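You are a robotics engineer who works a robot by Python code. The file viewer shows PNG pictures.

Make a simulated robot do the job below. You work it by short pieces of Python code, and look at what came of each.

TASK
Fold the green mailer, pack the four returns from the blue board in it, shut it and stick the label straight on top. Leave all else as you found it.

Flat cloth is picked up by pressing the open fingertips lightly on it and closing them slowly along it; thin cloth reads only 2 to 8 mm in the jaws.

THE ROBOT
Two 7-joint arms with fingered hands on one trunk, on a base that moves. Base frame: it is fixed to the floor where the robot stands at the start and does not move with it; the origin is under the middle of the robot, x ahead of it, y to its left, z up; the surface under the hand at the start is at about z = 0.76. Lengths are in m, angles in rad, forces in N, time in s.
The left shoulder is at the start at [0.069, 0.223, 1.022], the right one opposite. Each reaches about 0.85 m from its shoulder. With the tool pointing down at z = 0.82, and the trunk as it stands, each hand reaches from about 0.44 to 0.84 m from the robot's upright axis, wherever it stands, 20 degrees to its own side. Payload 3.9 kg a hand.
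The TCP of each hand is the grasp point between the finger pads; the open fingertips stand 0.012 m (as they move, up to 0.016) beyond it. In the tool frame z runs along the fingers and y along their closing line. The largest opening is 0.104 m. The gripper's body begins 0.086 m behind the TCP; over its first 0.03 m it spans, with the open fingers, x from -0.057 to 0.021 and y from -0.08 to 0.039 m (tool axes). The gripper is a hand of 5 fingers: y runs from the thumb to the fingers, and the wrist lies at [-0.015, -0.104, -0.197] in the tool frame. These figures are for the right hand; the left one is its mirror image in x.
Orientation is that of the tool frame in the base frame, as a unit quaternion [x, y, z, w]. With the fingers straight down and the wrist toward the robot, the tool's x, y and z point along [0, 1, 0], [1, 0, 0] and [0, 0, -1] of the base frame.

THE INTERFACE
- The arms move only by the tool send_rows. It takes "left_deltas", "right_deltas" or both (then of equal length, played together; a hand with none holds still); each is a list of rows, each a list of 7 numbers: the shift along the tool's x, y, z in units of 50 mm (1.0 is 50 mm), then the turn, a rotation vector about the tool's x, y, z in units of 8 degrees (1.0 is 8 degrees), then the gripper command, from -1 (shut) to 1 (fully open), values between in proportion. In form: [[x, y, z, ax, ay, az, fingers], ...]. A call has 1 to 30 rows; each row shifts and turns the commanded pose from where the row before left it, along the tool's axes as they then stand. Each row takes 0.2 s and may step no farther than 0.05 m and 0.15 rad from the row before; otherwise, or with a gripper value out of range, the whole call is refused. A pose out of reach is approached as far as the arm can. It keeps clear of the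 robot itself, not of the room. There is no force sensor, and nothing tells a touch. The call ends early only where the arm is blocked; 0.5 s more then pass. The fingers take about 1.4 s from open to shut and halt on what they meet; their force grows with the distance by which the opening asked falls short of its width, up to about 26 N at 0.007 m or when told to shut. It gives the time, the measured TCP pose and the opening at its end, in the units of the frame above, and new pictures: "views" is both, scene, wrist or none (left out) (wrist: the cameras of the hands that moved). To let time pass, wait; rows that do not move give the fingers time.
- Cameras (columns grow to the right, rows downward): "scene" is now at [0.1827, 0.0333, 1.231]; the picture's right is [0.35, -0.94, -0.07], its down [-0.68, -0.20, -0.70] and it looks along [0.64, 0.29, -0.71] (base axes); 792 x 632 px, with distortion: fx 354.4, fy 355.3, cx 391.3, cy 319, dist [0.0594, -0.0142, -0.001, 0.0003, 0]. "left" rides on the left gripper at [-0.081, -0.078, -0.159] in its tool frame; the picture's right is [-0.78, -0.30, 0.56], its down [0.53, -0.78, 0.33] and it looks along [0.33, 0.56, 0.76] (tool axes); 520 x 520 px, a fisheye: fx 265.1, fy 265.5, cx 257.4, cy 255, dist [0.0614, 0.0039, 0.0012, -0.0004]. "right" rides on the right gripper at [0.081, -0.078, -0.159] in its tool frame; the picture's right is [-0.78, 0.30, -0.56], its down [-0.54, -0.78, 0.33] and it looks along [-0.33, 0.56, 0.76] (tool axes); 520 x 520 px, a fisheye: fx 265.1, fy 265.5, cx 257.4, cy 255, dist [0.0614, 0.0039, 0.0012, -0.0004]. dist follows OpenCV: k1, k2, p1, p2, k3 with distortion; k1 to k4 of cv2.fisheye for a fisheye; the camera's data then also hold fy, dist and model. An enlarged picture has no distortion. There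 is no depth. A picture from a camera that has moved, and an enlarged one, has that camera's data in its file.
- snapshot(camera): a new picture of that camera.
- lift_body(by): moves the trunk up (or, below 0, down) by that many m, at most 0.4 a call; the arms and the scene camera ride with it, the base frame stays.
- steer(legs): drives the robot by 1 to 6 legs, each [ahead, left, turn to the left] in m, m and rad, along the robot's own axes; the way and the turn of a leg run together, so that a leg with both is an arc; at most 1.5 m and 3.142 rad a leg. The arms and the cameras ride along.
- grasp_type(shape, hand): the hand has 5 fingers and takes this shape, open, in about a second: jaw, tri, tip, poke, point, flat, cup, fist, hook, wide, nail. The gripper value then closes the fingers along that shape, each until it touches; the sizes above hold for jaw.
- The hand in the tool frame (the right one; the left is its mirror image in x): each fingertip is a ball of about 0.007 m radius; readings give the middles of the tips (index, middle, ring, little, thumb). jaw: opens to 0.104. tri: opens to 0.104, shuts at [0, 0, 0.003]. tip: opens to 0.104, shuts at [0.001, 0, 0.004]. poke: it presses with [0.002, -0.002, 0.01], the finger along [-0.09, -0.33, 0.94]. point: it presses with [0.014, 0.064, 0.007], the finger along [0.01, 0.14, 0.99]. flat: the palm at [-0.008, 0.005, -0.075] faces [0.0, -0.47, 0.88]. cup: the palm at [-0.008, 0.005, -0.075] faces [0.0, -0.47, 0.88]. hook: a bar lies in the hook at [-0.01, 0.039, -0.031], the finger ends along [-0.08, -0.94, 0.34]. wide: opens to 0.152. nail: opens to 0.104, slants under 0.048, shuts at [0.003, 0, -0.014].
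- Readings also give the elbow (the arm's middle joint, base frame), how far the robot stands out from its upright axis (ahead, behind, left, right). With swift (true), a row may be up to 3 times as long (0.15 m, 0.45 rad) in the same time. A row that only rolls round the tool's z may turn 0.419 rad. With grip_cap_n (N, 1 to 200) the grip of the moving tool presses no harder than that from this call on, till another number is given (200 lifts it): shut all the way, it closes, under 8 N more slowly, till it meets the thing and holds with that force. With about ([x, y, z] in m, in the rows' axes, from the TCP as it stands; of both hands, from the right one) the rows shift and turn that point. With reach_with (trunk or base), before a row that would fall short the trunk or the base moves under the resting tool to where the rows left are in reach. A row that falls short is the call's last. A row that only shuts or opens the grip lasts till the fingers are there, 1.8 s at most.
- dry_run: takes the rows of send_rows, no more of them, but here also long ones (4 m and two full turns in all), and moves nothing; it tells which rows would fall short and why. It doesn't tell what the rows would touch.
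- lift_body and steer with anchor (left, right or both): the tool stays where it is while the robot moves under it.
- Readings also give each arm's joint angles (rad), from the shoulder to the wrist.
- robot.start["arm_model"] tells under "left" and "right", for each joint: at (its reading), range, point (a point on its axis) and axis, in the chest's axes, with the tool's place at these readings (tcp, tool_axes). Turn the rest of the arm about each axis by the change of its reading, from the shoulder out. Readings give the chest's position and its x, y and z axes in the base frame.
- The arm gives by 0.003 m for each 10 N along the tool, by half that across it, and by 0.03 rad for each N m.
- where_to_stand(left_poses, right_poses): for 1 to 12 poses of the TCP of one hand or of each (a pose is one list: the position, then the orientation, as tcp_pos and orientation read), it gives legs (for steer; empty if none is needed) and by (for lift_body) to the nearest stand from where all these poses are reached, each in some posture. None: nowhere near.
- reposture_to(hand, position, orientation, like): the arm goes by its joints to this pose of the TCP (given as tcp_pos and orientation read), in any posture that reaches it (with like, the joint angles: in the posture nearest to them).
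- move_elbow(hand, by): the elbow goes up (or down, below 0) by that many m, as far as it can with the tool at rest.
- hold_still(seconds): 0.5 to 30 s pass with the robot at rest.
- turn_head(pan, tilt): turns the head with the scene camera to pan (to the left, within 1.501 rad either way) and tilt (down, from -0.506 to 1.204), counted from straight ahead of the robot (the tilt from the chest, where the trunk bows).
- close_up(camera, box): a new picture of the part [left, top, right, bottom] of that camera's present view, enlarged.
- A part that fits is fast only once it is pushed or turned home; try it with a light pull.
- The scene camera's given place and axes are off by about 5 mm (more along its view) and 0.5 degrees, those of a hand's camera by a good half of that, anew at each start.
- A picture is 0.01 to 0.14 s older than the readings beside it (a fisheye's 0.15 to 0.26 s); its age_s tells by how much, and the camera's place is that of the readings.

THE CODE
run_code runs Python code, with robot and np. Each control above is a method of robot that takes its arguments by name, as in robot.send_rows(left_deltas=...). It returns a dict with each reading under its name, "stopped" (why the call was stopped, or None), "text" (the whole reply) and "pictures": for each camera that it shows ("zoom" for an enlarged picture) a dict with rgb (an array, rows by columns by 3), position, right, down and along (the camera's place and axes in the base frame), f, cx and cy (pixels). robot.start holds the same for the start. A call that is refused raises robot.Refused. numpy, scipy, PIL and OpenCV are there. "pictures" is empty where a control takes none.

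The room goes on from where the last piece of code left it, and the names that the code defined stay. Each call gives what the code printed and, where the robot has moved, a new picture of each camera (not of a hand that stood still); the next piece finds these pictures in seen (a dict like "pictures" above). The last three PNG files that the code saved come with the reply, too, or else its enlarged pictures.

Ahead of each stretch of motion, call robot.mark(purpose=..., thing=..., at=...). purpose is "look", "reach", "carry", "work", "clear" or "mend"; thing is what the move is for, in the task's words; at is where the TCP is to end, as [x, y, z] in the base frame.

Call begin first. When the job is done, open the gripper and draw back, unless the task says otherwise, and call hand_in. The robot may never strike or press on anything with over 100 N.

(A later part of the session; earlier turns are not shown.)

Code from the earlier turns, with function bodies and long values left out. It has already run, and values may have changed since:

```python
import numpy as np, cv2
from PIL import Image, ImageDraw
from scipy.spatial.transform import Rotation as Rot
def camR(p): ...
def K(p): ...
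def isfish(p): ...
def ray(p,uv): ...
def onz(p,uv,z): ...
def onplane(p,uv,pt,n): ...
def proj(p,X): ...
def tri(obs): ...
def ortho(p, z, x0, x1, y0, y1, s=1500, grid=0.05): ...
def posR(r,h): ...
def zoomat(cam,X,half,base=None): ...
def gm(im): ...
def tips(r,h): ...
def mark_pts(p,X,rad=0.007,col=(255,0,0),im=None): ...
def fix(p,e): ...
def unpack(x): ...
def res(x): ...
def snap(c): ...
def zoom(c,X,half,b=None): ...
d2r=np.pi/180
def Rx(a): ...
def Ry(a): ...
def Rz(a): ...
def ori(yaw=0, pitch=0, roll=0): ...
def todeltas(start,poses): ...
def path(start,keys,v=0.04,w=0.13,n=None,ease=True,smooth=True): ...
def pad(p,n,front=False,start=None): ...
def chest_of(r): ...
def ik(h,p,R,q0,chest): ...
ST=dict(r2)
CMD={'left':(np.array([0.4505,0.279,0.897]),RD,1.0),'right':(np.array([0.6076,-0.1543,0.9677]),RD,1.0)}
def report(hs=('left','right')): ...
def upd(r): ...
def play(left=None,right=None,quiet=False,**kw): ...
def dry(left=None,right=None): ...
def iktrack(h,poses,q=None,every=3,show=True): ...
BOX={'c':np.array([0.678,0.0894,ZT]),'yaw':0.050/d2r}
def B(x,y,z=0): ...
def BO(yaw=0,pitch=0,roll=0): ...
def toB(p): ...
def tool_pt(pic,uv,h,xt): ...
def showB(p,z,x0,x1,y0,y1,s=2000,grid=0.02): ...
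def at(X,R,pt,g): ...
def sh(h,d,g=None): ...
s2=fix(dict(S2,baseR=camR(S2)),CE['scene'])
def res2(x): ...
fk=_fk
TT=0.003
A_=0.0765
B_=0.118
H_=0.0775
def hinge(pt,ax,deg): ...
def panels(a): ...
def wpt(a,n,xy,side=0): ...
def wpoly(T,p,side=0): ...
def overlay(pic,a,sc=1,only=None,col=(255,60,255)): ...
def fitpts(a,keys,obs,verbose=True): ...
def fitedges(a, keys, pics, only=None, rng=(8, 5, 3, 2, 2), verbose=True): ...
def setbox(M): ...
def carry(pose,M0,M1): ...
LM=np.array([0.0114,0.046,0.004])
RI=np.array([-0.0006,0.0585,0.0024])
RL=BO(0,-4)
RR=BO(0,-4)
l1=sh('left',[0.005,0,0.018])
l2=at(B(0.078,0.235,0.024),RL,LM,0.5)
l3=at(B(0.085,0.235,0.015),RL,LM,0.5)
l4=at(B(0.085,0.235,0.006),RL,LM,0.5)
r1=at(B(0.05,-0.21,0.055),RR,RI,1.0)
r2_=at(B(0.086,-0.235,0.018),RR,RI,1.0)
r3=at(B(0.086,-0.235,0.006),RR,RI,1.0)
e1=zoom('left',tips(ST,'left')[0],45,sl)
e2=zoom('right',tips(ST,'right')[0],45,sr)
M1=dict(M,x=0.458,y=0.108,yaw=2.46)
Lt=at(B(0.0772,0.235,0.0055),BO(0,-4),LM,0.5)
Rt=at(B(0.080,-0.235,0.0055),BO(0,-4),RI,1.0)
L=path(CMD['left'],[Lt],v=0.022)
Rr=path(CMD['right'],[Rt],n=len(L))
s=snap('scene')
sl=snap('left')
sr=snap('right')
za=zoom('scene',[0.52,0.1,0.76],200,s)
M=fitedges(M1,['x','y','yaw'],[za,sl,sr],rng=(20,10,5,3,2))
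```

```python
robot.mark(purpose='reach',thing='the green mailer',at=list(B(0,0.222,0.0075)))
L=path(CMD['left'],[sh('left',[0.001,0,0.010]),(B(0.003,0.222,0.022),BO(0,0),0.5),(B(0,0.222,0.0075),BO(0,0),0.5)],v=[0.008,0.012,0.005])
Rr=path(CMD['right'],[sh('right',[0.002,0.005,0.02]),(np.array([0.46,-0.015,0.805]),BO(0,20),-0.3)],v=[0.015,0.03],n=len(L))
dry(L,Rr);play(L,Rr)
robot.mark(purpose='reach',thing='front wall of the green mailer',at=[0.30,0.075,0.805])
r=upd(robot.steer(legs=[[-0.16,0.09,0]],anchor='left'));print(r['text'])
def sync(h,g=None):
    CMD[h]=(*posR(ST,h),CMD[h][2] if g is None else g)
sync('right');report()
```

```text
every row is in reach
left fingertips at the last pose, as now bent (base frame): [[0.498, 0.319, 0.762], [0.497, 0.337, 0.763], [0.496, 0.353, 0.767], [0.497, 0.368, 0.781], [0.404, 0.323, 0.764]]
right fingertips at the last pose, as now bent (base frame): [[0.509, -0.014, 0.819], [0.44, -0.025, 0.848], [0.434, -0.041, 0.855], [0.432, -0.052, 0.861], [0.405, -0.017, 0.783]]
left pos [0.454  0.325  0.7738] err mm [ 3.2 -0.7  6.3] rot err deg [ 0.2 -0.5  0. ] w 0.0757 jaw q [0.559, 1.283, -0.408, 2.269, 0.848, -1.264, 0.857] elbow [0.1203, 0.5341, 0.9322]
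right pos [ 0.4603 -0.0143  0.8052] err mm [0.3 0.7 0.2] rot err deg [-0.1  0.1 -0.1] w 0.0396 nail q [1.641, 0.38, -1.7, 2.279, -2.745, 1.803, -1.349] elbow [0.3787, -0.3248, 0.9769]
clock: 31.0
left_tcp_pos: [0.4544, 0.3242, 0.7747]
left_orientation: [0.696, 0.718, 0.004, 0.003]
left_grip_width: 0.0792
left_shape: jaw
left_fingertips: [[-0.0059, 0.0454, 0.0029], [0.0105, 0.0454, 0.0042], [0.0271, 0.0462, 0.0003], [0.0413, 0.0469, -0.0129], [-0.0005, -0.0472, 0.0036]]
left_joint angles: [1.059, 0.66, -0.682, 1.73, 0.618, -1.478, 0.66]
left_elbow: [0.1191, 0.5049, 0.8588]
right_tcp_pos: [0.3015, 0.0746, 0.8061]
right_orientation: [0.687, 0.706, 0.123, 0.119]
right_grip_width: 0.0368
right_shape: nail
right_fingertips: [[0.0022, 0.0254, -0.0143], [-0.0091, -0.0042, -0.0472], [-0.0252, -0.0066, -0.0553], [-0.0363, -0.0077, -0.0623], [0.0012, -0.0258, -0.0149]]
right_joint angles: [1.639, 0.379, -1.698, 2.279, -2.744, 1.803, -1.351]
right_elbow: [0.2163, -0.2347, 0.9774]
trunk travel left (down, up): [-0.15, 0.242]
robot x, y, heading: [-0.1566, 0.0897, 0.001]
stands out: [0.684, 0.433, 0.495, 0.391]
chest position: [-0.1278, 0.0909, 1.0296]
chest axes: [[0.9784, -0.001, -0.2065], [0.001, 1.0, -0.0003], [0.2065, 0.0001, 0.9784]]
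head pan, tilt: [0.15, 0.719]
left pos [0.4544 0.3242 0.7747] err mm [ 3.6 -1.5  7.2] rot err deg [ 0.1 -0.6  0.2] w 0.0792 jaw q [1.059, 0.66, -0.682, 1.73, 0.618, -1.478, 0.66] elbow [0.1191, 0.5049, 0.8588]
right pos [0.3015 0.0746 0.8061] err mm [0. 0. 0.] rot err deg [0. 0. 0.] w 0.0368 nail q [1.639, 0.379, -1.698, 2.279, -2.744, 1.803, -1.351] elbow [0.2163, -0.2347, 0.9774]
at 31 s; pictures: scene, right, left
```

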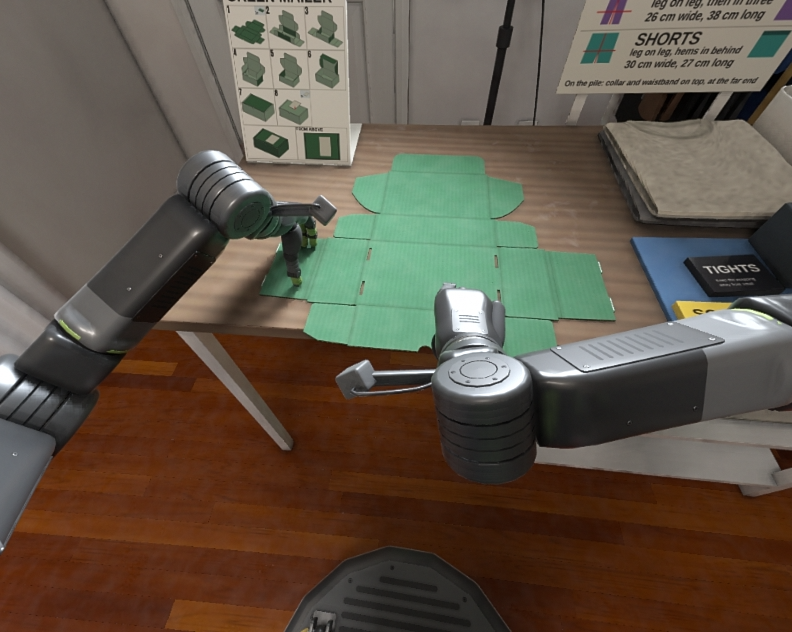

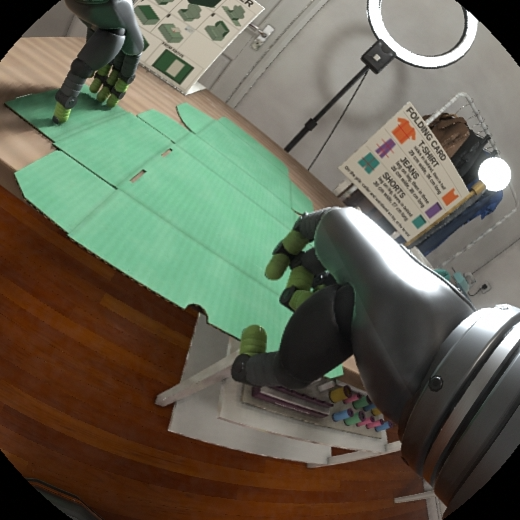

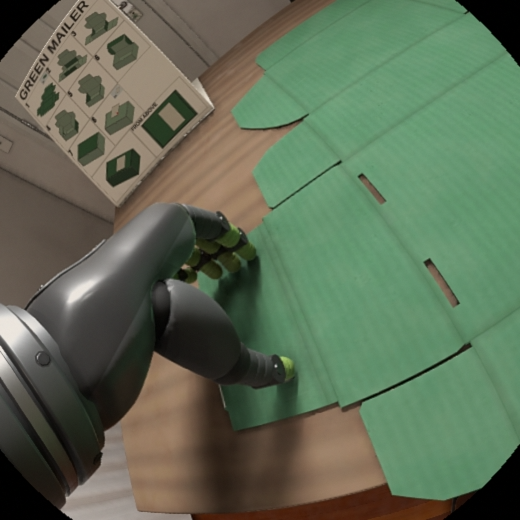

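```python
def cmdoff(h):
    d=robot.dry_run(**{h+'_deltas':[[0,0,0,0,0,0,CMD[h][2]]]})
    T=np.array(d[h+' fingertips at the last pose, as now bent (base frame)'])
    mine=CMD[h][0]+CMD[h][1].apply(ST[h+'_fingertips'])
    return (T-mine).mean(0)
print(cmdoff('left'),cmdoff('right'))
s=snap('scene');sl=snap('left');sr=snap('right');za=zoom('scene',[0.50,0.1,0.76],150,s)
for p_ in(za,sl,sr): m=fitedges(M,['x','y','yaw'],[p_])
M=fitedges(M,['x','y','yaw'],[za,sl,sr]);setbox(M)
def fw(th,r,off,y): # point beside the front wall: radius r, off = distance outside its mid-plane
    t=th*d2r;return B(-A_-r*np.cos(t)-off*np.sin(t),y,0.0015+r*np.sin(t)-off*np.cos(t))
TH=np.array([0.0008,-0.0255,-0.0148])
yf=-0.028
keys=[at(B(-0.178,yf,0.012),BO(0,30),TH,-0.3),at(B(-0.172,yf,-0.013),BO(0,32),TH,-0.3),at(B(-0.146,yf,-0.012),BO(0,32),TH,-0.3)]
arc=[at(fw(th,0.068,0.0095,yf),BO(0,np.interp(th,[0,110],[32,8])),TH,-0.3) for th in np.arange(10,111,10)]
P1=path(CMD['right'],keys,v=[0.025,0.015,0.012]);P2=path(P1[-1],arc,v=0.012)
print(len(P1),len(P2));iktrack('right',P1+P2);dry(None,P1+P2)
```

```text
[ 0.0039 -0.0007  0.0065] [-0.0008 -0.0001 -0.0009]
{'x': 0.4568, 'y': 0.1028, 'yaw': 1.3073} n 356 med mm 1.14
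{'x': 0.4565, 'y': 0.1042, 'yaw': 1.7336} n 156 med mm 0.59
{'x': 0.4573, 'y': 0.1066, 'yaw': 1.2208} n 283 med mm 0.95
{'x': 0.4568, 'y': 0.1041, 'yaw': 1.5319} n 784 med mm 1.25
7 12
0 [0.304 0.073 0.794] [ 1.64  0.37 -1.79  2.27 -2.83  1.79 -1.3 ] err 0.000 0.000 elb [ 0.22 -0.23  0.98]
3 [0.315 0.072 0.748] [ 1.95  0.07 -2.35  2.19 -2.83  1.72 -0.69] err 0.000 0.000 elb [ 0.23 -0.14  1.06]
6 [0.341 0.072 0.749] [ 1.97  0.09 -2.36  2.12 -2.83  1.63 -0.71] err 0.000 0.000 elb [ 0.23 -0.15  1.07]
9 [0.344 0.072 0.778] [ 2.07  0.15 -2.28  2.15 -2.7   1.51 -0.8 ] err 0.000 0.000 elb [ 0.22 -0.17  1.1 ]
12 [0.363 0.073 0.806] [ 2.17  0.23 -2.2   2.1  -2.5   1.32 -0.97] err 0.000 0.000 elb [ 0.21 -0.19  1.13]
15 [0.394 0.074 0.82 ] [ 2.2   0.26 -2.16  1.94 -2.31  1.14 -1.18] err 0.000 0.000 elb [ 0.21 -0.2   1.15]
18 [0.423 0.074 0.818] [ 2.19  0.25 -2.15  1.78 -2.15  1.03 -1.36] err 0.000 0.000 elb [ 0.21 -0.2   1.14]
every row is in reach
right fingertips at the last pose, as now bent (base frame): [[0.445, 0.077, 0.835], [0.412, 0.065, 0.863], [0.408, 0.049, 0.871], [0.407, 0.037, 0.878], [0.394, 0.075, 0.828]]
at 31 s; pictures: scene, 148_zoom.png
```

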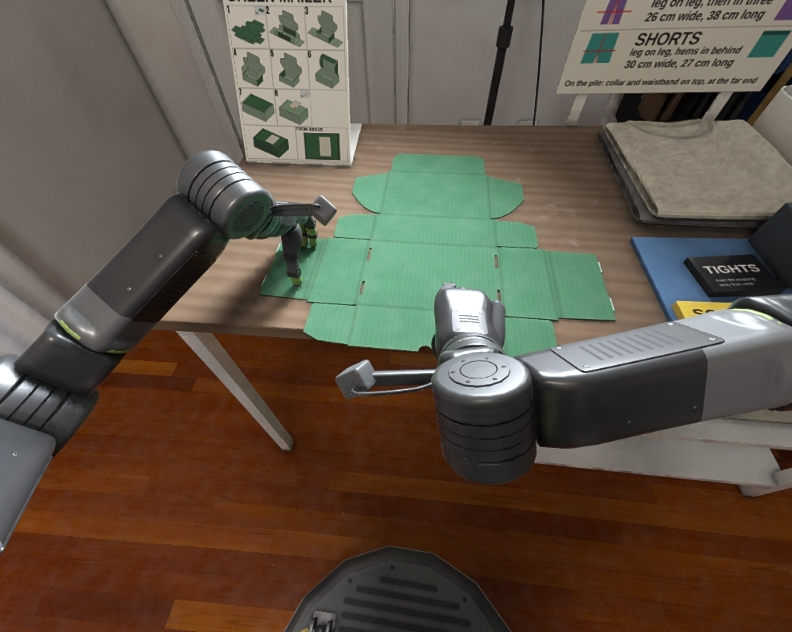

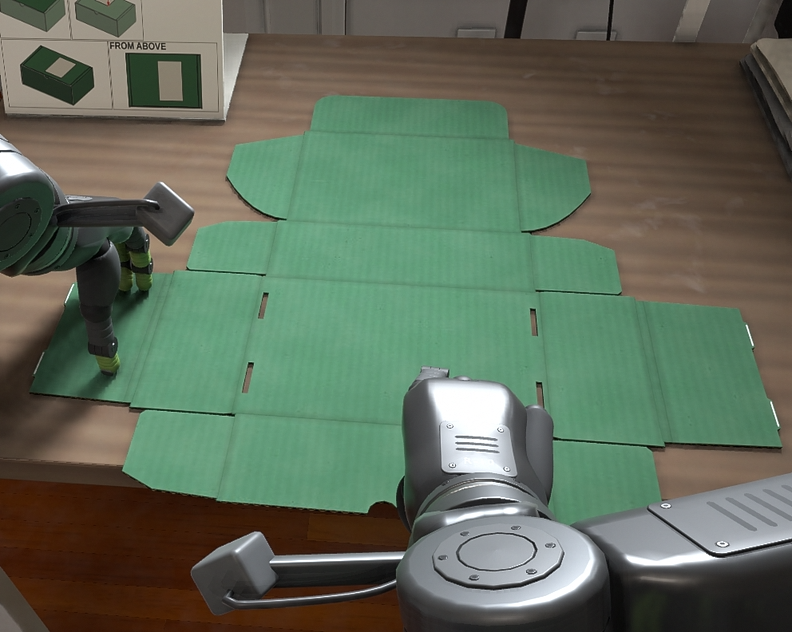

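```python
CMD['left']=(CMD['left'][0]+cmdoff('left'),CMD['left'][1],0.5)
CMD['right']=(CMD['right'][0]+cmdoff('right'),CMD['right'][1],-0.3)
tests={'side start':(np.array([0.33,-0.16,0.76]),ori(80,30)),'side mid':(np.array([0.36,-0.05,0.93]),ori(90,10)),'side end':(np.array([0.36,-0.0,0.80]),ori(90,0)),'hold':(np.array([0.36,0.05,0.775]),ori(45,15)),'label':(np.array([0.45,-0.49,0.86]),ori(0,70)),'label put':(np.array([0.38,0.1,0.85]),ori(0,60)),'ear':(np.array([0.44,-0.08,0.81]),ori(90,30))}
q0=np.array(ST['right_joint angles']);qf=q0*[1,1,1,1,1,-1,1]+[0,0,0,0,np.pi,0,np.pi]
for n,(p,R) in tests.items():
    ps=path(CMD['right'],[(p,R,0)]);print('==',n)
    a=iktrack('right',ps,show=False)[-1];b_=iktrack('right',ps,q=qf,show=False)[-1]
    for q in(a,b_):
        pp,RR,pts=fk('right',q,chest_of(ST));print(q.round(2),'err',round(np.linalg.norm(pp-p),3),round((Rot.from_matrix(RR).inv()*R).magnitude(),2),'elb',pts[3].round(2))
    print(robot.dry_run(right_deltas=todeltas(CMD['right'],ps))['text'].split('\n')[0])
```

```text
== side start
[ 2.05  1.04 -2.54  1.51 -2.83 -0.99 -2.22] err 0.003 0.09 elb [ 0.08 -0.41  1.05]
[ 2.04  1.08 -2.43  1.55  0.1   0.92  1.09] err 0.0 0.0 elb [ 0.07 -0.42  1.05]
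right hand would fall short: row 3, 4, 5, 6, 12 (row 3: joint 5 at its end (1 is at the shoulder); short by 0.01 m and 0.052 rad; another posture of the arm reaches the last pose; with reach_with the robot looks for a place from which the rows are in reach)
== side mid
[ 2.71  0.82 -2.54  2.14 -1.72  0.18 -2.97] err 0.014 0.61 elb [ 0.06 -0.36  1.2 ]
[ 1.83  0.85 -1.39  1.56  2.23 -1.25 -0.89] err 0.0 0.0 elb [ 0.14 -0.37  1.04]
right hand would fall short: row 9, 10, 11, 12, 13 (row 9: joint 7 at its end (1 is at the shoulder); short by 0.014 m and 0.122 rad; another posture of the arm reaches the last pose; with reach_with the robot looks for a place from which the rows are in reach)
== side end
[ 2.4   0.52 -2.54  1.99 -1.79  0.12 -2.97] err 0.008 0.4 elb [ 0.15 -0.29  1.18]
[ 1.77  0.7  -1.64  1.6   2.02 -1.01 -0.82] err 0.0 0.0 elb [ 0.17 -0.33  1.02]
right hand would fall short: row 10, 11, 12, 13, 14 (row 10: joint 7 at its end (1 is at the shoulder); short by 0.003 m and 0.052 rad; another posture of the arm reaches the last pose; with reach_with the robot looks for a place from which the rows are in reach)
== hold
[ 1.82  0.74 -1.91  2.02 -2.44  0.58 -2.13] err 0.0 0.0 elb [ 0.16 -0.34  1.03]
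[ 1.82  0.74 -1.91  2.02  0.7  -0.58  1.01] err 0.0 0.0 elb [ 0.16 -0.34  1.03]
every row is in reach
== label
[ 0.29  1.1  -0.08  1.29 -2.5  -0.46 -2.65] err 0.0 0.0 elb [-0.06 -0.42  0.87]
[ 0.53  1.36 -0.7   1.42 -1.57 -0.66  2.97] err 0.003 0.13 elb [-0.05 -0.45  0.95]
right hand would fall short: row 4, 5, 6, 7, 8, 9, 10, 11, 12, 13, 14, 15, 16 (row 4: joint 3, 5 at its end (1 is at the shoulder); short by 0.021 m and 0.035 rad; another posture of the arm reaches the last pose; with reach_with the robot looks for a place from which the rows are in reach)
== label put
[ 2.13 -0.19 -2.49  2.02 -2.83  1.93 -0.5 ] err 0.0 0.0 elb [ 0.21 -0.06  1.12]
[ 1.67  0.21 -2.04  2.02 -0.32 -1.93  1.94] err 0.0 0.0 elb [ 0.23 -0.18  0.98]
every row is in reach
== ear
[ 1.97  0.59 -2.42  1.01 -2.83 -1.22 -1.98] err 0.0 0.0 elb [ 0.19 -0.3   1.06]
[ 1.97  0.59 -2.41  1.01  0.31  1.22  1.17] err 0.0 0.0 elb [ 0.19 -0.31  1.06]
every row is in reach
at 31 s; pictures: scene
```

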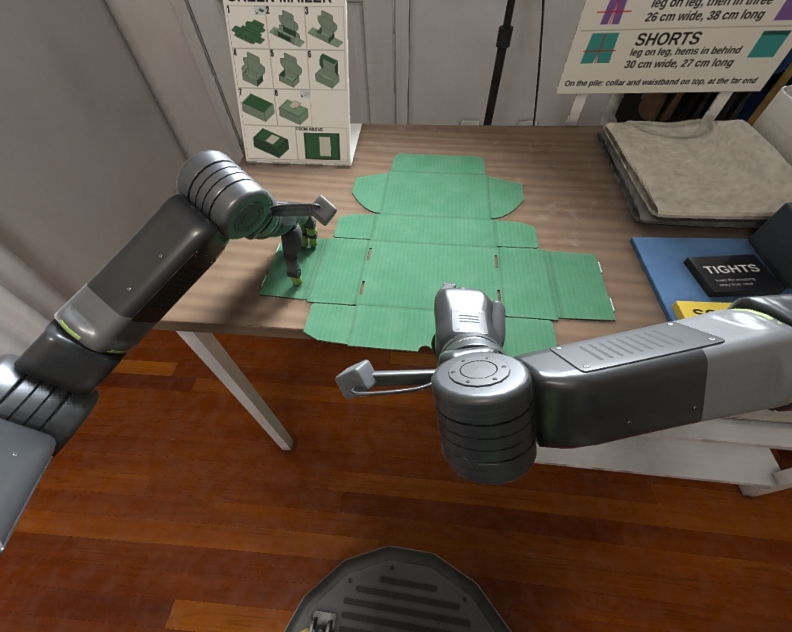

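```python
P1=path(CMD['right'],keys,v=[0.02,0.012,0.010]);P2=path(P1[-1],arc,v=0.012)
robot.mark(purpose='work',thing='front wall of the green mailer',at=list(P2[-1][0]))
L=path(CMD['left'],[sh('left',[0,0,-0.0045])],v=0.002)
play(L,P1+P2)
print(ST['right_fingertips'],toB(tips(ST,'right')[[0,4]]))
s=snap('scene');sl=snap('left');sr=snap('right');za=zoom('scene',[0.45,0.1,0.78],130,s)
M['front']=110
M=fitedges(M,['x','y','yaw','front'],[za,sl,sr],rng=(15,8,4,2));overlay(za,M,1.2).save('a.png');overlay(sr,M,2).save('b.png')
```

```text
left pos [0.4554 0.3245 0.7743] err mm [ 0.7 -0.4  4.8] rot err deg [-0.1 -1.1  0.7] w 0.0803 jaw q [1.063, 0.663, -0.677, 1.74, 0.613, -1.484, 0.668] elbow [0.1222, 0.5053, 0.853]
right pos [0.4239 0.0729 0.8201] err mm [ 1.1 -1.5  2.6] rot err deg [ 0.  -0.4  0.3] w 0.0367 nail q [2.152, 0.297, -2.072, 1.808, -2.182, 1.096, -1.4] elbow [0.2111, -0.2089, 1.1237]
[[0.0016, 0.0257, -0.0141], [-0.0091, -0.0042, -0.0472], [-0.0252, -0.0066, -0.0553], [-0.0363, -0.0077, -0.0623], [0.0003, -0.0281, -0.015]] [[-0.0104 -0.0286  0.0778]
 [-0.0638 -0.0302  0.0708]]
{'x': 0.463, 'y': 0.102, 'yaw': 2.5916, 'front': 106.1375} n 103 med mm 1.75
at 36 s; pictures: scene, right, a.png, b.png
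```

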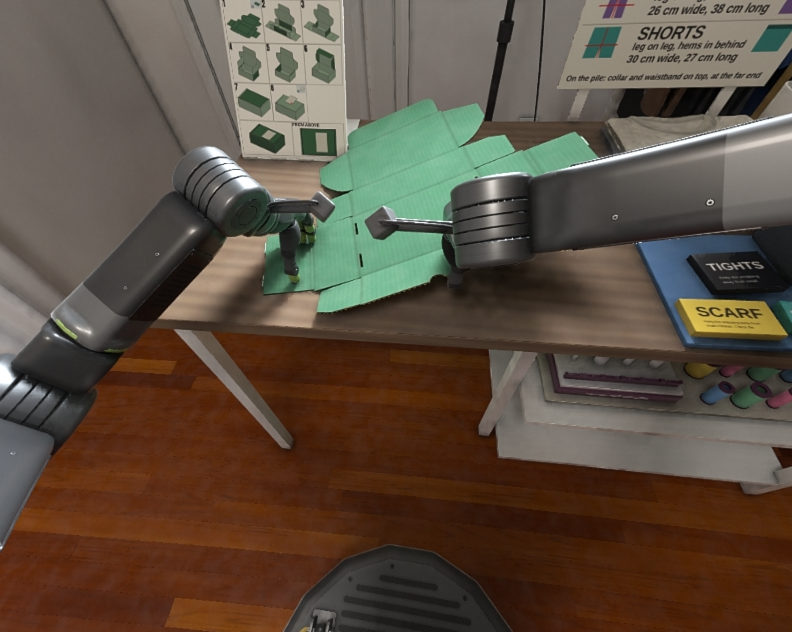

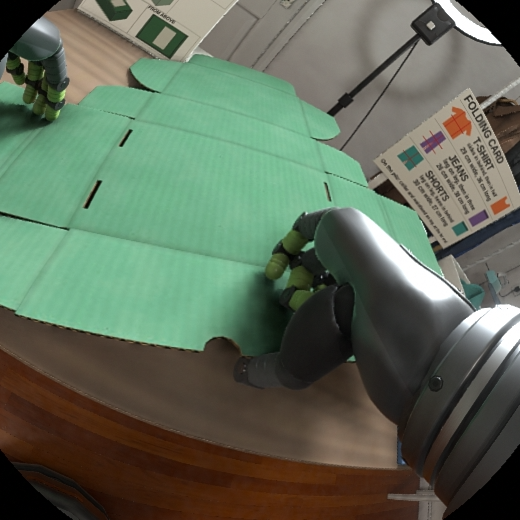

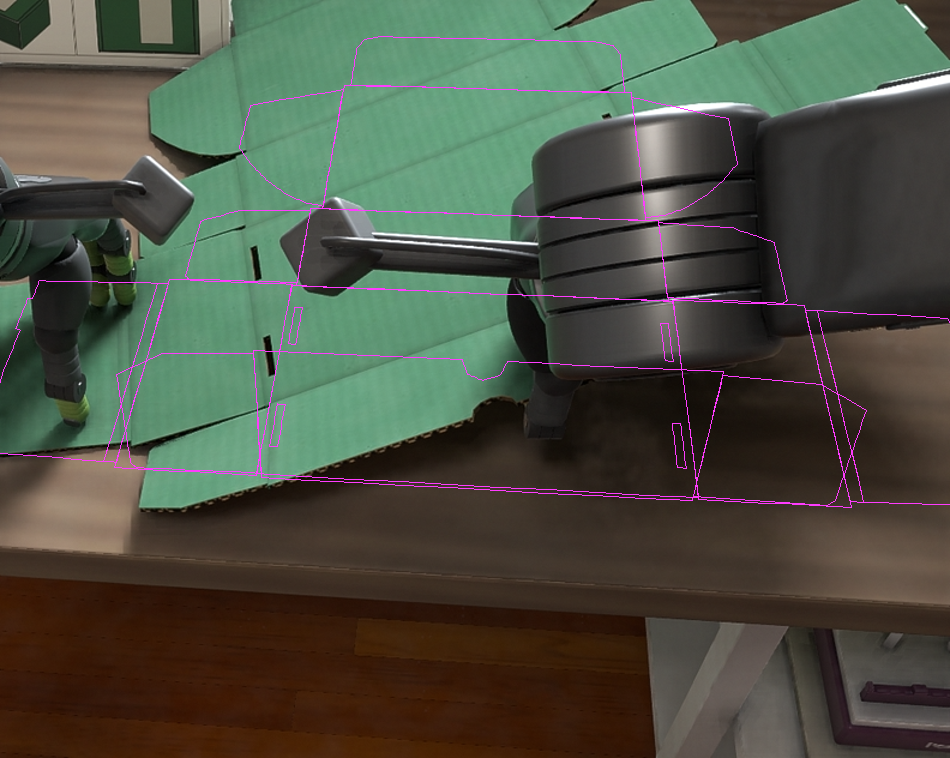

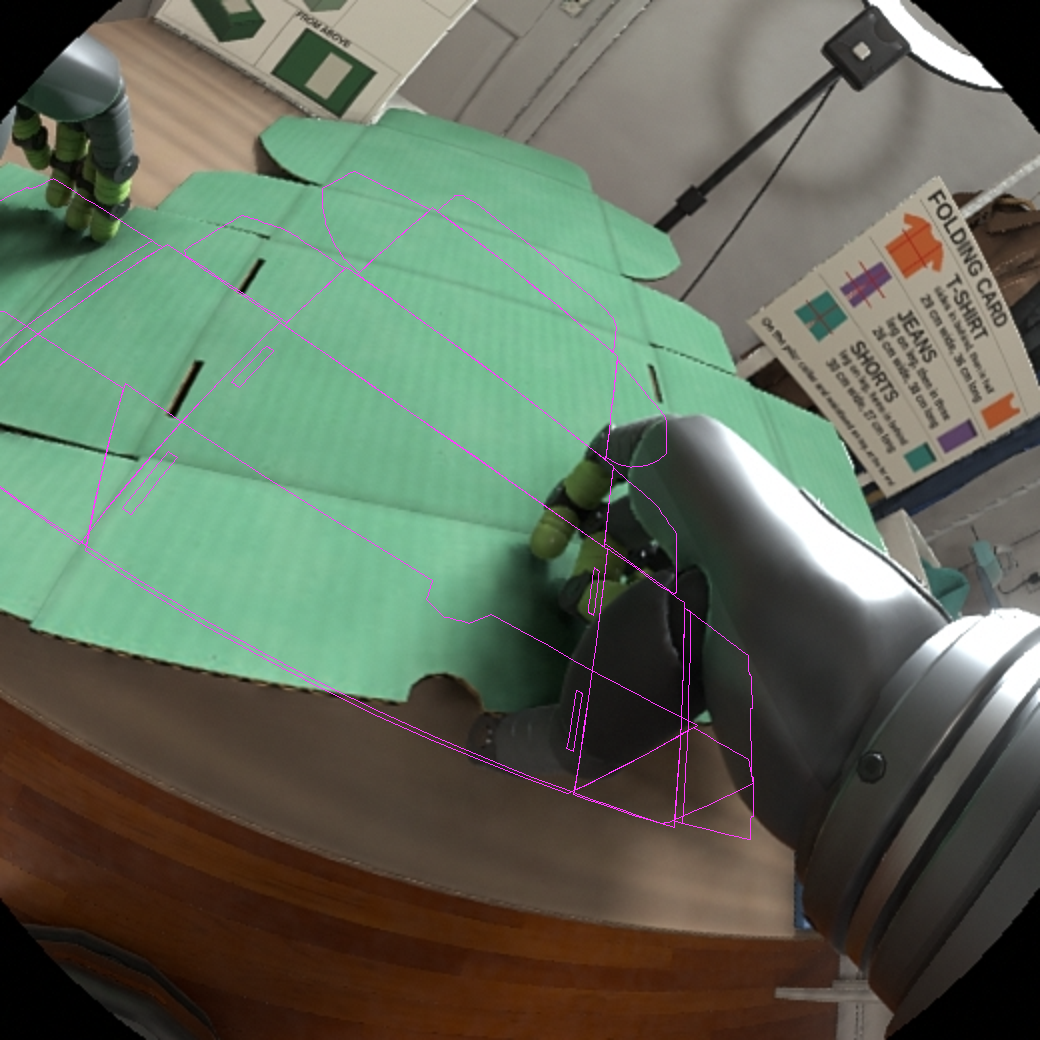

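```python
zb=zoom('scene',[0.55,0.12,0.82],150,s)
Image.fromarray(zb['rgb']).resize((1584,1264),Image.BICUBIC).save('a.png')
Image.fromarray(sl['rgb']).resize((1040,1040),Image.BICUBIC).save('b.png')
```

```text
at 36 s; pictures: a.png, b.png
```

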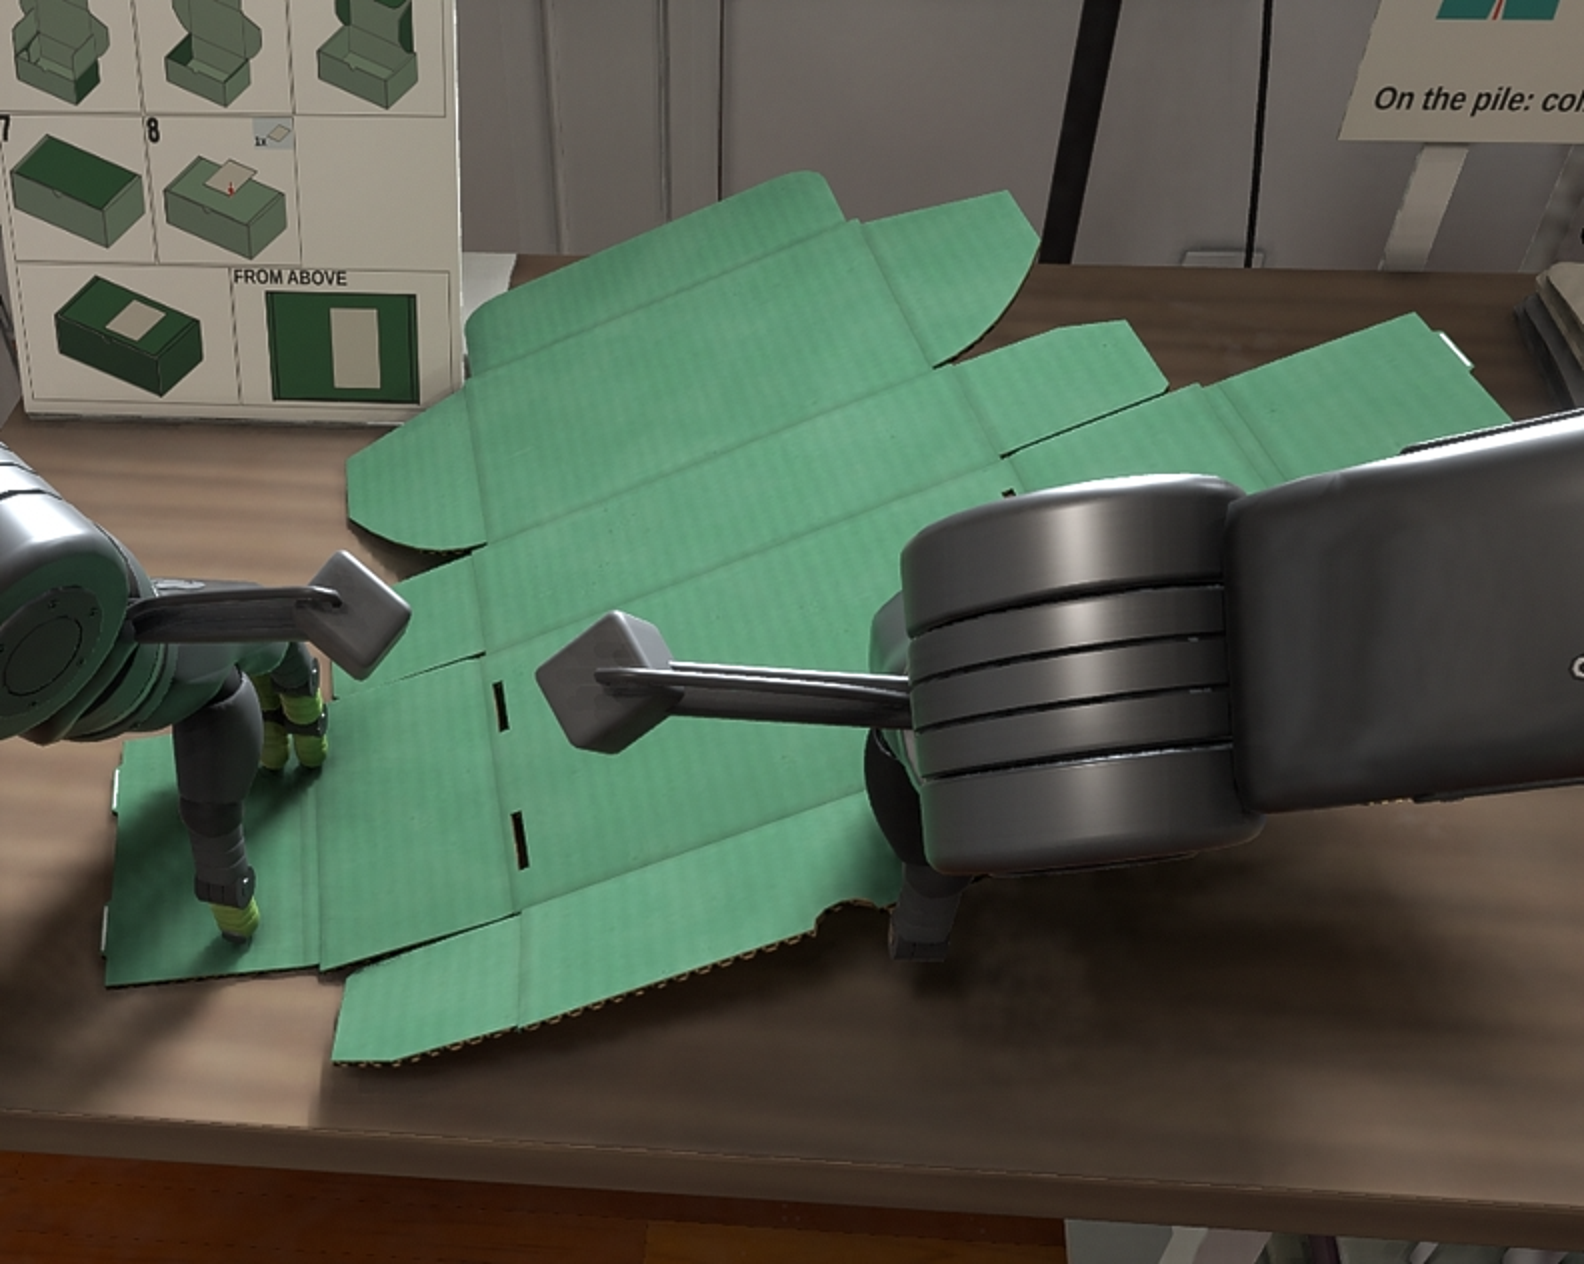

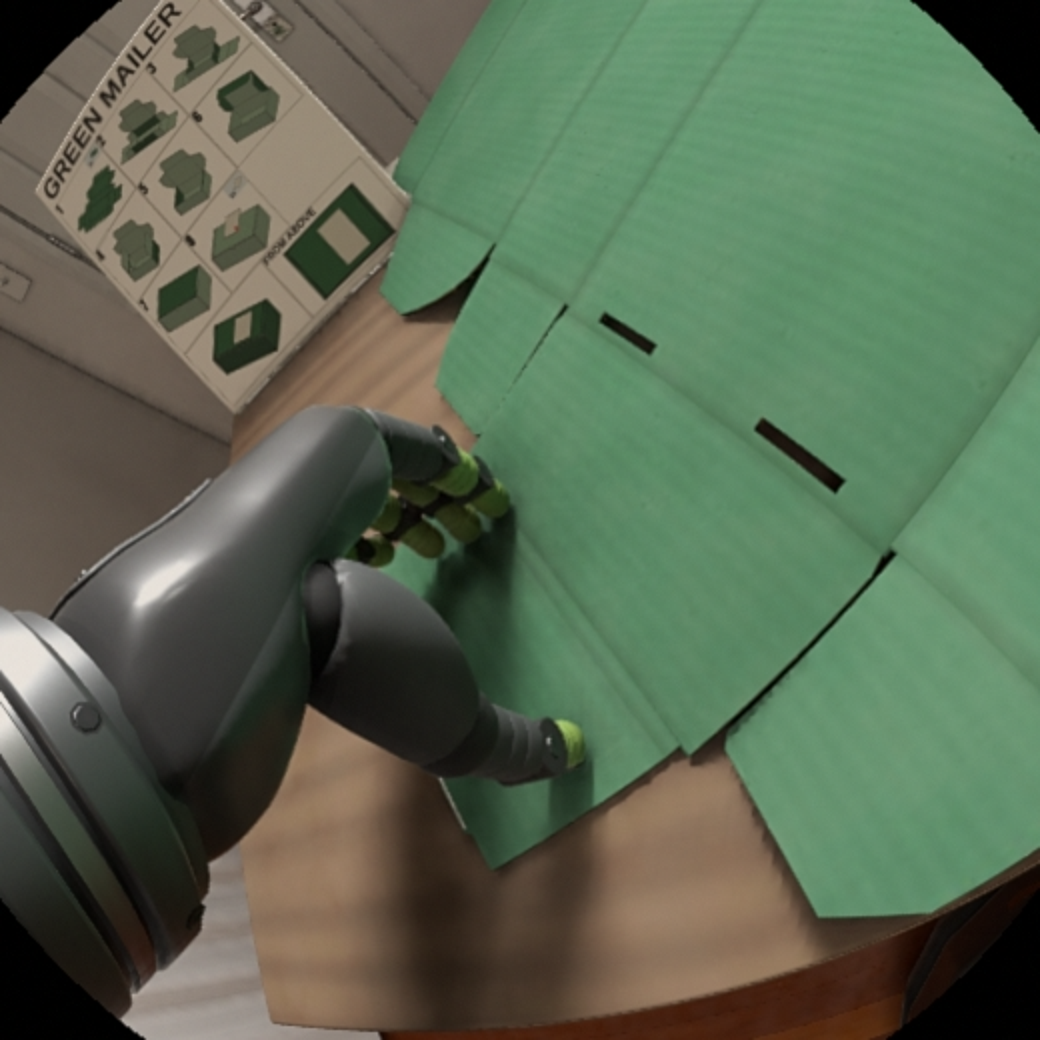

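```python
X_=A_+H_;XL=X_+.149;Y1=B_+.0785;Y2=Y1+.007;Y3=Y2+.076
h2=lambda u,v:np.array([(u+.5)/2-.5,(v+.5)/2-.5])
obs=[(zb,'floor',(-.0245,.1112),h2(516,813)),(zb,'floor',(-.0565,.1112),h2(523,867)),(zb,'floor',(.0565,.1112),h2(498,683)),(zb,'floor',(.0565,-.1112),h2(1008,490)),
(zb,'back',(X_,-.115),h2(952,364)),(zb,'back',(X_,.115),h2(471,550)),(zb,'lid',(XL,-.107),h2(859,219)),(zb,'lid',(XL,.107),h2(464,380)),(zb,'front',(-X_,.115),h2(518,1025)),(zb,'front',(-X_,.011),h2(814,929)),
(zb,'inL',(-.071,Y3),h2(106,985)),(zb,'outL',(-.0775,Y1),h2(321,970)),(zb,'inR',(.071,-Y3),h2(1416,313)),(zb,'wingR',(X_+.119,-.174),h2(1007,190)),(zb,'earFL',(-A_-.06,.187),h2(333,1060)),
(sl,'floor',(-.0565,.1112),h2(841,486)),(sl,'floor',(.0565,.1112),h2(603,317)),(sl,'inL',(-.071,Y3),h2(494,869)),(sl,'earFL',(-A_-.06,.187),h2(820,916)),
(sr,'front',(-X_,.011),h2(409,699)),(sr,'front',(-X_,.115),h2(31,629)),(sr,'floor',(.0565,-.1112),h2(651,366)),(sr,'floor',(-.0565,.1112),h2(172,415)),(sr,'wingL',(X_+.119,.174),h2(282,116))]
M2=dict(M,front=5,roll=-15,z=0.06,yaw=14,x=0.51,y=0.12,inL=15)
M2=fitpts(M2,['x','y','z','yaw','roll','tilt','front','back','lid','outL','inL','outR'],obs)
overlay(zb,M2,1.5).save('a.png')
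for n,xy in(('wingL',(X_+.119,.174)),('flap',(XL+.06,.1)),('earBL',(X_,.16)),('back',(.115,.115)),('back',(.115,-.115)),('front',(-X_,0))): print(n,wpt(M2,n,xy))
print(ST['right_fingertips'],tips(ST,'right'))
```

```text
{'x': 0.5189, 'y': 0.1285, 'z': 0.0541, 'yaw': 16.0907, 'roll': -16.8404, 'tilt': 0.815, 'front': 15.5832, 'back': 1.7309, 'lid': -1.4955, 'outL': 2.478, 'inL': 14.8971, 'outR': 0.2842} res mm [-0.1 -0.6  0.2  0.4  0.   0.1 -1.1  1.4 -1.  -0.4 -0.2  0.5 -2.  -0.3 -0.8  0.4 -0.4  0.8 -0.6  0.1 -1.1  1.1 -0.4  1.1 -0.2 -0.  -1.9  0.7 -1.4  0.5  1.4
 -2.1  0.8 -2.9 -0.6  0.1  0.8  0.5 -0.1  0.8  0.1 -1.2  1.   0.6  0.7  0.4  5.3  1.1]
wingL [0.734  0.3651 0.7639]
flap [0.8404 0.3222 0.7845]
earBL [0.6235 0.3192 0.7692]
back [0.5983 0.2667 0.7817]
back [0.6602 0.0554 0.8483]
front [0.3722 0.0929 0.8376]
[[0.0016, 0.0257, -0.0141], [-0.0091, -0.0042, -0.0472], [-0.0252, -0.0066, -0.0553], [-0.0363, -0.0077, -0.0623], [0.0003, -0.0281, -0.015]] [[0.4472 0.0752 0.8378]
 [0.4131 0.0634 0.8662]
 [0.4101 0.0472 0.8738]
 [0.4083 0.0361 0.8806]
 [0.3939 0.0723 0.8308]]
at 36 s; pictures: a.png
```

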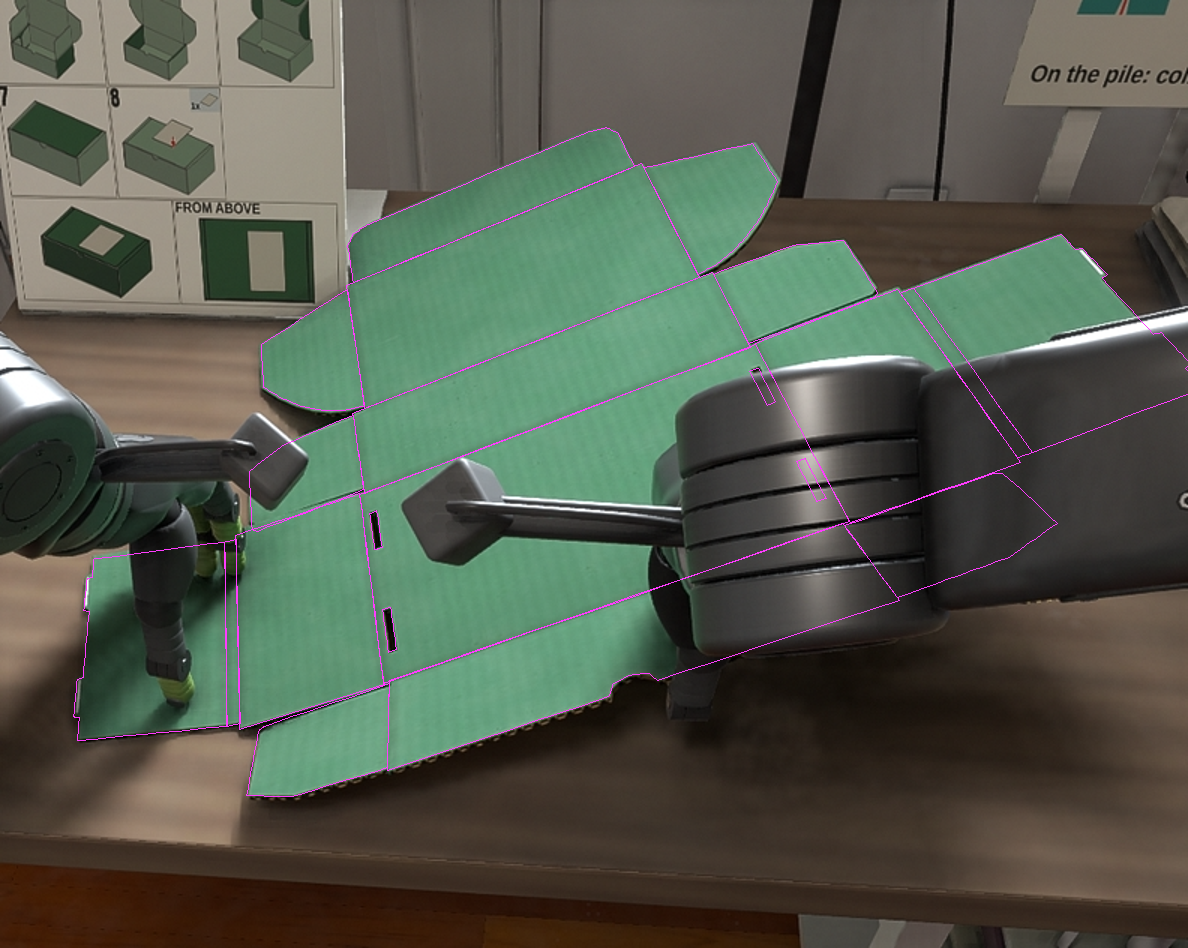

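```python
open('/workdir/lib4.py','w').write('''
JAW_O=np.array([[0.006,0.059,0.003],[-0.011,0.059,0.004],[-0.028,0.06,0],[-0.043,0.057,-0.019],[0,-0.06,0.002]])
JAW_S=np.array([[0.006,0.007,0.004],[-0.011,0.007,0.004],[-0.027,0.008,0],[-0.042,0.01,-0.012],[0,-0.008,0.003]])
CURL=np.array([[-0.009,-0.004,-0.046],[-0.025,-0.007,-0.054],[-0.0365,-0.008,-0.061]])
def tipsfor(shape,g):
    f=(g+1)/2
    if shape=='jaw': return JAW_S+(JAW_O-JAW_S)*f,25-30*f
    w=0.104*f;h=w/2+0.007
    if shape=='nail' and w<0.049: return np.vstack([[0.002,h,-0.014],CURL,[0.0006,-h-.0003,-0.0148]]),61
    return np.vstack([[0.0,h,0.003],CURL,[0.0008,-h,0.003]]),25-30*f
MCP=np.array([[0.009,0.023,-0.079],[-0.010,0.024,-0.081],[-0.028,0.021,-0.083],[-0.045,0.014,-0.087]])
FL=[(0.046,0.025,0.019),(0.048,0.026,0.019),(0.046,0.025,0.019),(0.041,0.022,0.018)]
_hc={}
def hand_spheres(shape,g):
    key=(shape,round(g,2))
    if key in _hc: return _hc[key]
    T,sl=tipsfor(shape,g);S=[]
    def cap(a,b,r0,r1,name):
        a=np.array(a,float);b=np.array(b,float);n=max(2,int(np.linalg.norm(b-a)/(0.6*min(r0,r1)))+1)
        for t in np.linspace(0,1,n): S.append((*(a+(b-a)*t),r0+(r1-r0)*t,name))
    for i in range(4):
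        l=FL[i];d=T[i]-MCP[i];D=np.hypot(d[1],d[2]);bs=np.linspace(0,2.0,200)
        ex=l[0]+l[1]*np.cos(bs)+l[2]*np.cos(1.6*bs);ey=l[1]*np.sin(bs)+l[2]*np.sin(1.6*bs)
        k=np.argmin(abs(np.hypot(ex,ey)-D));b=bs[k];a0=np.arctan2(d[1],d[2])+np.arctan2(ey[k],ex[k])
        p1=MCP[i]+[d[0]*.5,l[0]*np.sin(a0),l[0]*np.cos(a0)];p2=p1+[d[0]*.3,l[1]*np.sin(a0-b),l[1]*np.cos(a0-b)]
        n='imrl'[i];cap(MCP[i],p1,.0105,.0095,n+'1');cap(p1,p2,.0095,.008,n+'2');cap(p2,T[i],.008,.007,n+'3')
    ip=T[4]-0.026*np.array([0,np.sin(sl*d2r),np.cos(sl*d2r)]);cm=np.array([0.002,-0.040,-0.108]);mc=ip+(cm-ip)*0.42+[0,-0.004,0]
    cap(ip,T[4],.009,.0078,'t3');cap(mc,ip,.011,.0105,'t2');cap(cm,mc+(cm-mc)*.3,.021,.016,'t1')
    for x in(0.003,-0.018,-0.039): cap([x,0.018,-0.092],[x*.5-.008,-0.05,-0.135],.019,.027,'palm')
    W=np.array([-0.015,-0.104,-0.197]);ax=np.array([0,.6,.8])
    cap(W+ax*.055,W+ax*.03,.038,.04,'cuff');S.append((*W,.056,'wrist'))
    c=np.array([0.085,-0.085,-0.168]);S.append((*c,.029,'cam'));cap(c,W+ax*.05,.012,.012,'bracket')
    _hc[key]=(np.array([s[:3] for s in S]),np.array([s[3] for s in S]),np.array([s[4] for s in S]))
    return _hc[key]
def hand_world(h,pose,shape,elbow=None):
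    C,r,n=hand_spheres(shape,pose[2]);C=C*([-1,1,1] if h=='left' else 1);X=pose[0]+pose[1].apply(C)
    if elbow is not None:
        W=X[n=='wrist'][0];t=np.linspace(.15,1,12)[:,None]
        X=np.vstack([X,W+(np.array(elbow)-W)*t]);r=np.r_[r,np.linspace(.043,.058,12)];n=np.r_[n,['forearm']*12]
    return X,r,n
def polydist(T,p,X):
    Y=(X-T[:3,3])@T[:3,:3];q=Y[:,:2];a=p[:,:2];b=np.roll(a,-1,0);e=b-a
    t=np.clip(((q[:,None]-a)*e).sum(2)/(e*e).sum(1),0,1);d=np.linalg.norm(q[:,None]-a-t[...,None]*e,axis=2).min(1)
    c=((a[:,1]>q[:,None,1])!=(b[:,1]>q[:,None,1]))&(q[:,None,0]<a[:,0]+(q[:,None,1]-a[:,1])*e[:,0]/np.where(abs(e[:,1])<1e-12,1e-12,e[:,1]))
    d[c.sum(1)%2==1]=0
    return np.hypot(d,np.maximum(abs(Y[:,2]-TT/2)-TT/2,0))
def tabledist(X):
    dx=np.maximum(0.3335-0.043*X[:,1]-X[:,0],0);dz=X[:,2]-0.76
    return np.where(dx>0,np.hypot(dx,np.maximum(np.maximum(dz,-0.03-dz),0)),dz)
def clear(h,pose,shape,a=None,other=None,elbow=None,lim=0.012,boxes=()):
    X,r,n=hand_world(h,pose,shape,elbow);out=[]
    def rep(name,d):
        k=d.argmin()
        if d[k]<lim:
            parts=sorted({str(p) for p in n[d<min(lim,d[k]+0.006)]},key=lambda p:d[n==p].min())[:3]
            out.append(name+':'+','.join('%s %.0f'%(p,d[n==p].min()*1000) for p in parts))
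    rep('table',tabledist(X)-r)
    if a is not None:
        for name,(T,p) in panels(a).items():
            if not name.startswith('slot'): rep(name,polydist(T,p,X)-r)
    for name,c,yaw,hs in boxes:
        Y=abs(Rz(-yaw).apply(X-c))-hs;rep(name,np.linalg.norm(np.maximum(Y,0),axis=1)+np.minimum(Y.max(1),0)-r)
    if other is not None:
        X2,r2,n2=other;D=np.linalg.norm(X[:,None]-X2,axis=2)-r[:,None]-r2;i,j=np.unravel_index(D.argmin(),D.shape)
        if D[i,j]<0.04: out.append('OTHER:%s-%s %.0f'%(n[i],n2[j],D[i,j]*1000))
    return ' | '.join(out)
def draw3(hands,a,c,half=0.25,px=520,boxes=()):
    ims=[]
    for u,v,w in(((0,-1,0),(1,0,0),(0,0,1)),((0,-1,0),(0,0,1),(-1,0,0)),((1,0,0),(0,0,1),(0,-1,0))):
        im=Image.new('RGB',(px,px),'white');D=ImageDraw.Draw(im,'RGBA');s=px/2/half
        f=lambda X:np.c_[px/2+(np.atleast_2d(X)-c)@u*s,px/2-(np.atleast_2d(X)-c)@v*s]
        D.line([tuple(x) for x in f(np.array([[.3335+.043*.6,-.6,.76],[.3335-.043*.56,.56,.76],[.97,.56,.76],[.97,-.6,.76],[.3335+.043*.6,-.6,.76]]))],fill=(150,90,30))
        for (X,r,n),col in zip(hands,((200,40,40,50),(40,40,220,50),(200,40,200,30),(40,160,220,30))):
            for q,rr in zip(f(X),r*s): D.ellipse([q[0]-rr,q[1]-rr,q[0]+rr,q[1]+rr],fill=col)
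        for b in(a if isinstance(a,list) else [a]):
            for name,(T,p) in panels(b).items():
                q=f(wpoly(T,p));D.line([tuple(x) for x in np.vstack([q,q[:1]])],fill=(0,140,0))
        for name,cc,yaw,hs in boxes:
            V=np.array([[i,j,k] for i in(-1,1) for j in(-1,1) for k in(-1,1)]);q=f(cc+Rz(yaw).apply(V*hs))
            for i in range(8):
                for j in range(i):
                    if abs(V[i]-V[j]).sum()==2: D.line([tuple(q[i]),tuple(q[j])],fill=(0,0,0))
        ims.append(np.array(im))
    return Image.fromarray(np.hstack(ims))
def now(h): return (*posR(ST,h),CMD[h][2])
def hw_now(h): return hand_world(h,now(h),ST[h+'_shape'],ST[h+'_elbow'])
''')
exec(open('/workdir/lib4.py').read())
def drawhand(pic,im=None,hs=('left','right')):
    im=im or Image.fromarray(pic['rgb']);D=ImageDraw.Draw(im);sc=im.width/pic['rgb'].shape[1]
    for h in hs:
        X,r,n=hw_now(h)
        for x,rr in list(zip(X,r)):
            c=(x-pic['position'])@pic['along']
            if c<0.06: continue
            u=proj(pic,x)*sc;q=np.linalg.norm(proj(pic,x+rr*np.array(pic['right']))*sc-u)
            D.ellipse([u[0]-q,u[1]-q,u[0]+q,u[1]+q],outline=(255,255,0))
    return im
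zb2=zoom('scene',[0.42,0.14,0.86],160,s)
drawhand(zb2,Image.fromarray(zb2['rgb']).resize((1400,1117))).save('a.png')
drawhand(sr,Image.fromarray(sr['rgb']).resize((1040,1040))).save('b.png')
print(clear('right',now('right'),'nail',M2,hw_now('left')))
T0=panels(M2)['floor'][0];print((tips(ST,'right')[[0,4]]-T0[:3,3])@T0[:3,:3])
c0=ortho(s2,0.765,0.72,0.82,0.26,0.40,s=4000,grid=0.02);c1=ortho(zb,0.765,0.72,0.82,0.26,0.40,s=4000,grid=0.02)
Image.fromarray(np.hstack([np.array(c0),np.array(c1)])).save('c.png')
```

```text
floor:i3 5,i2 11 | front:t2 -5,t3 -5,i3 -0
[[-0.084  -0.0365  0.0125]
 [-0.1359 -0.0228  0.0086]]
at 36 s; pictures: a.png, b.png, c.png
```

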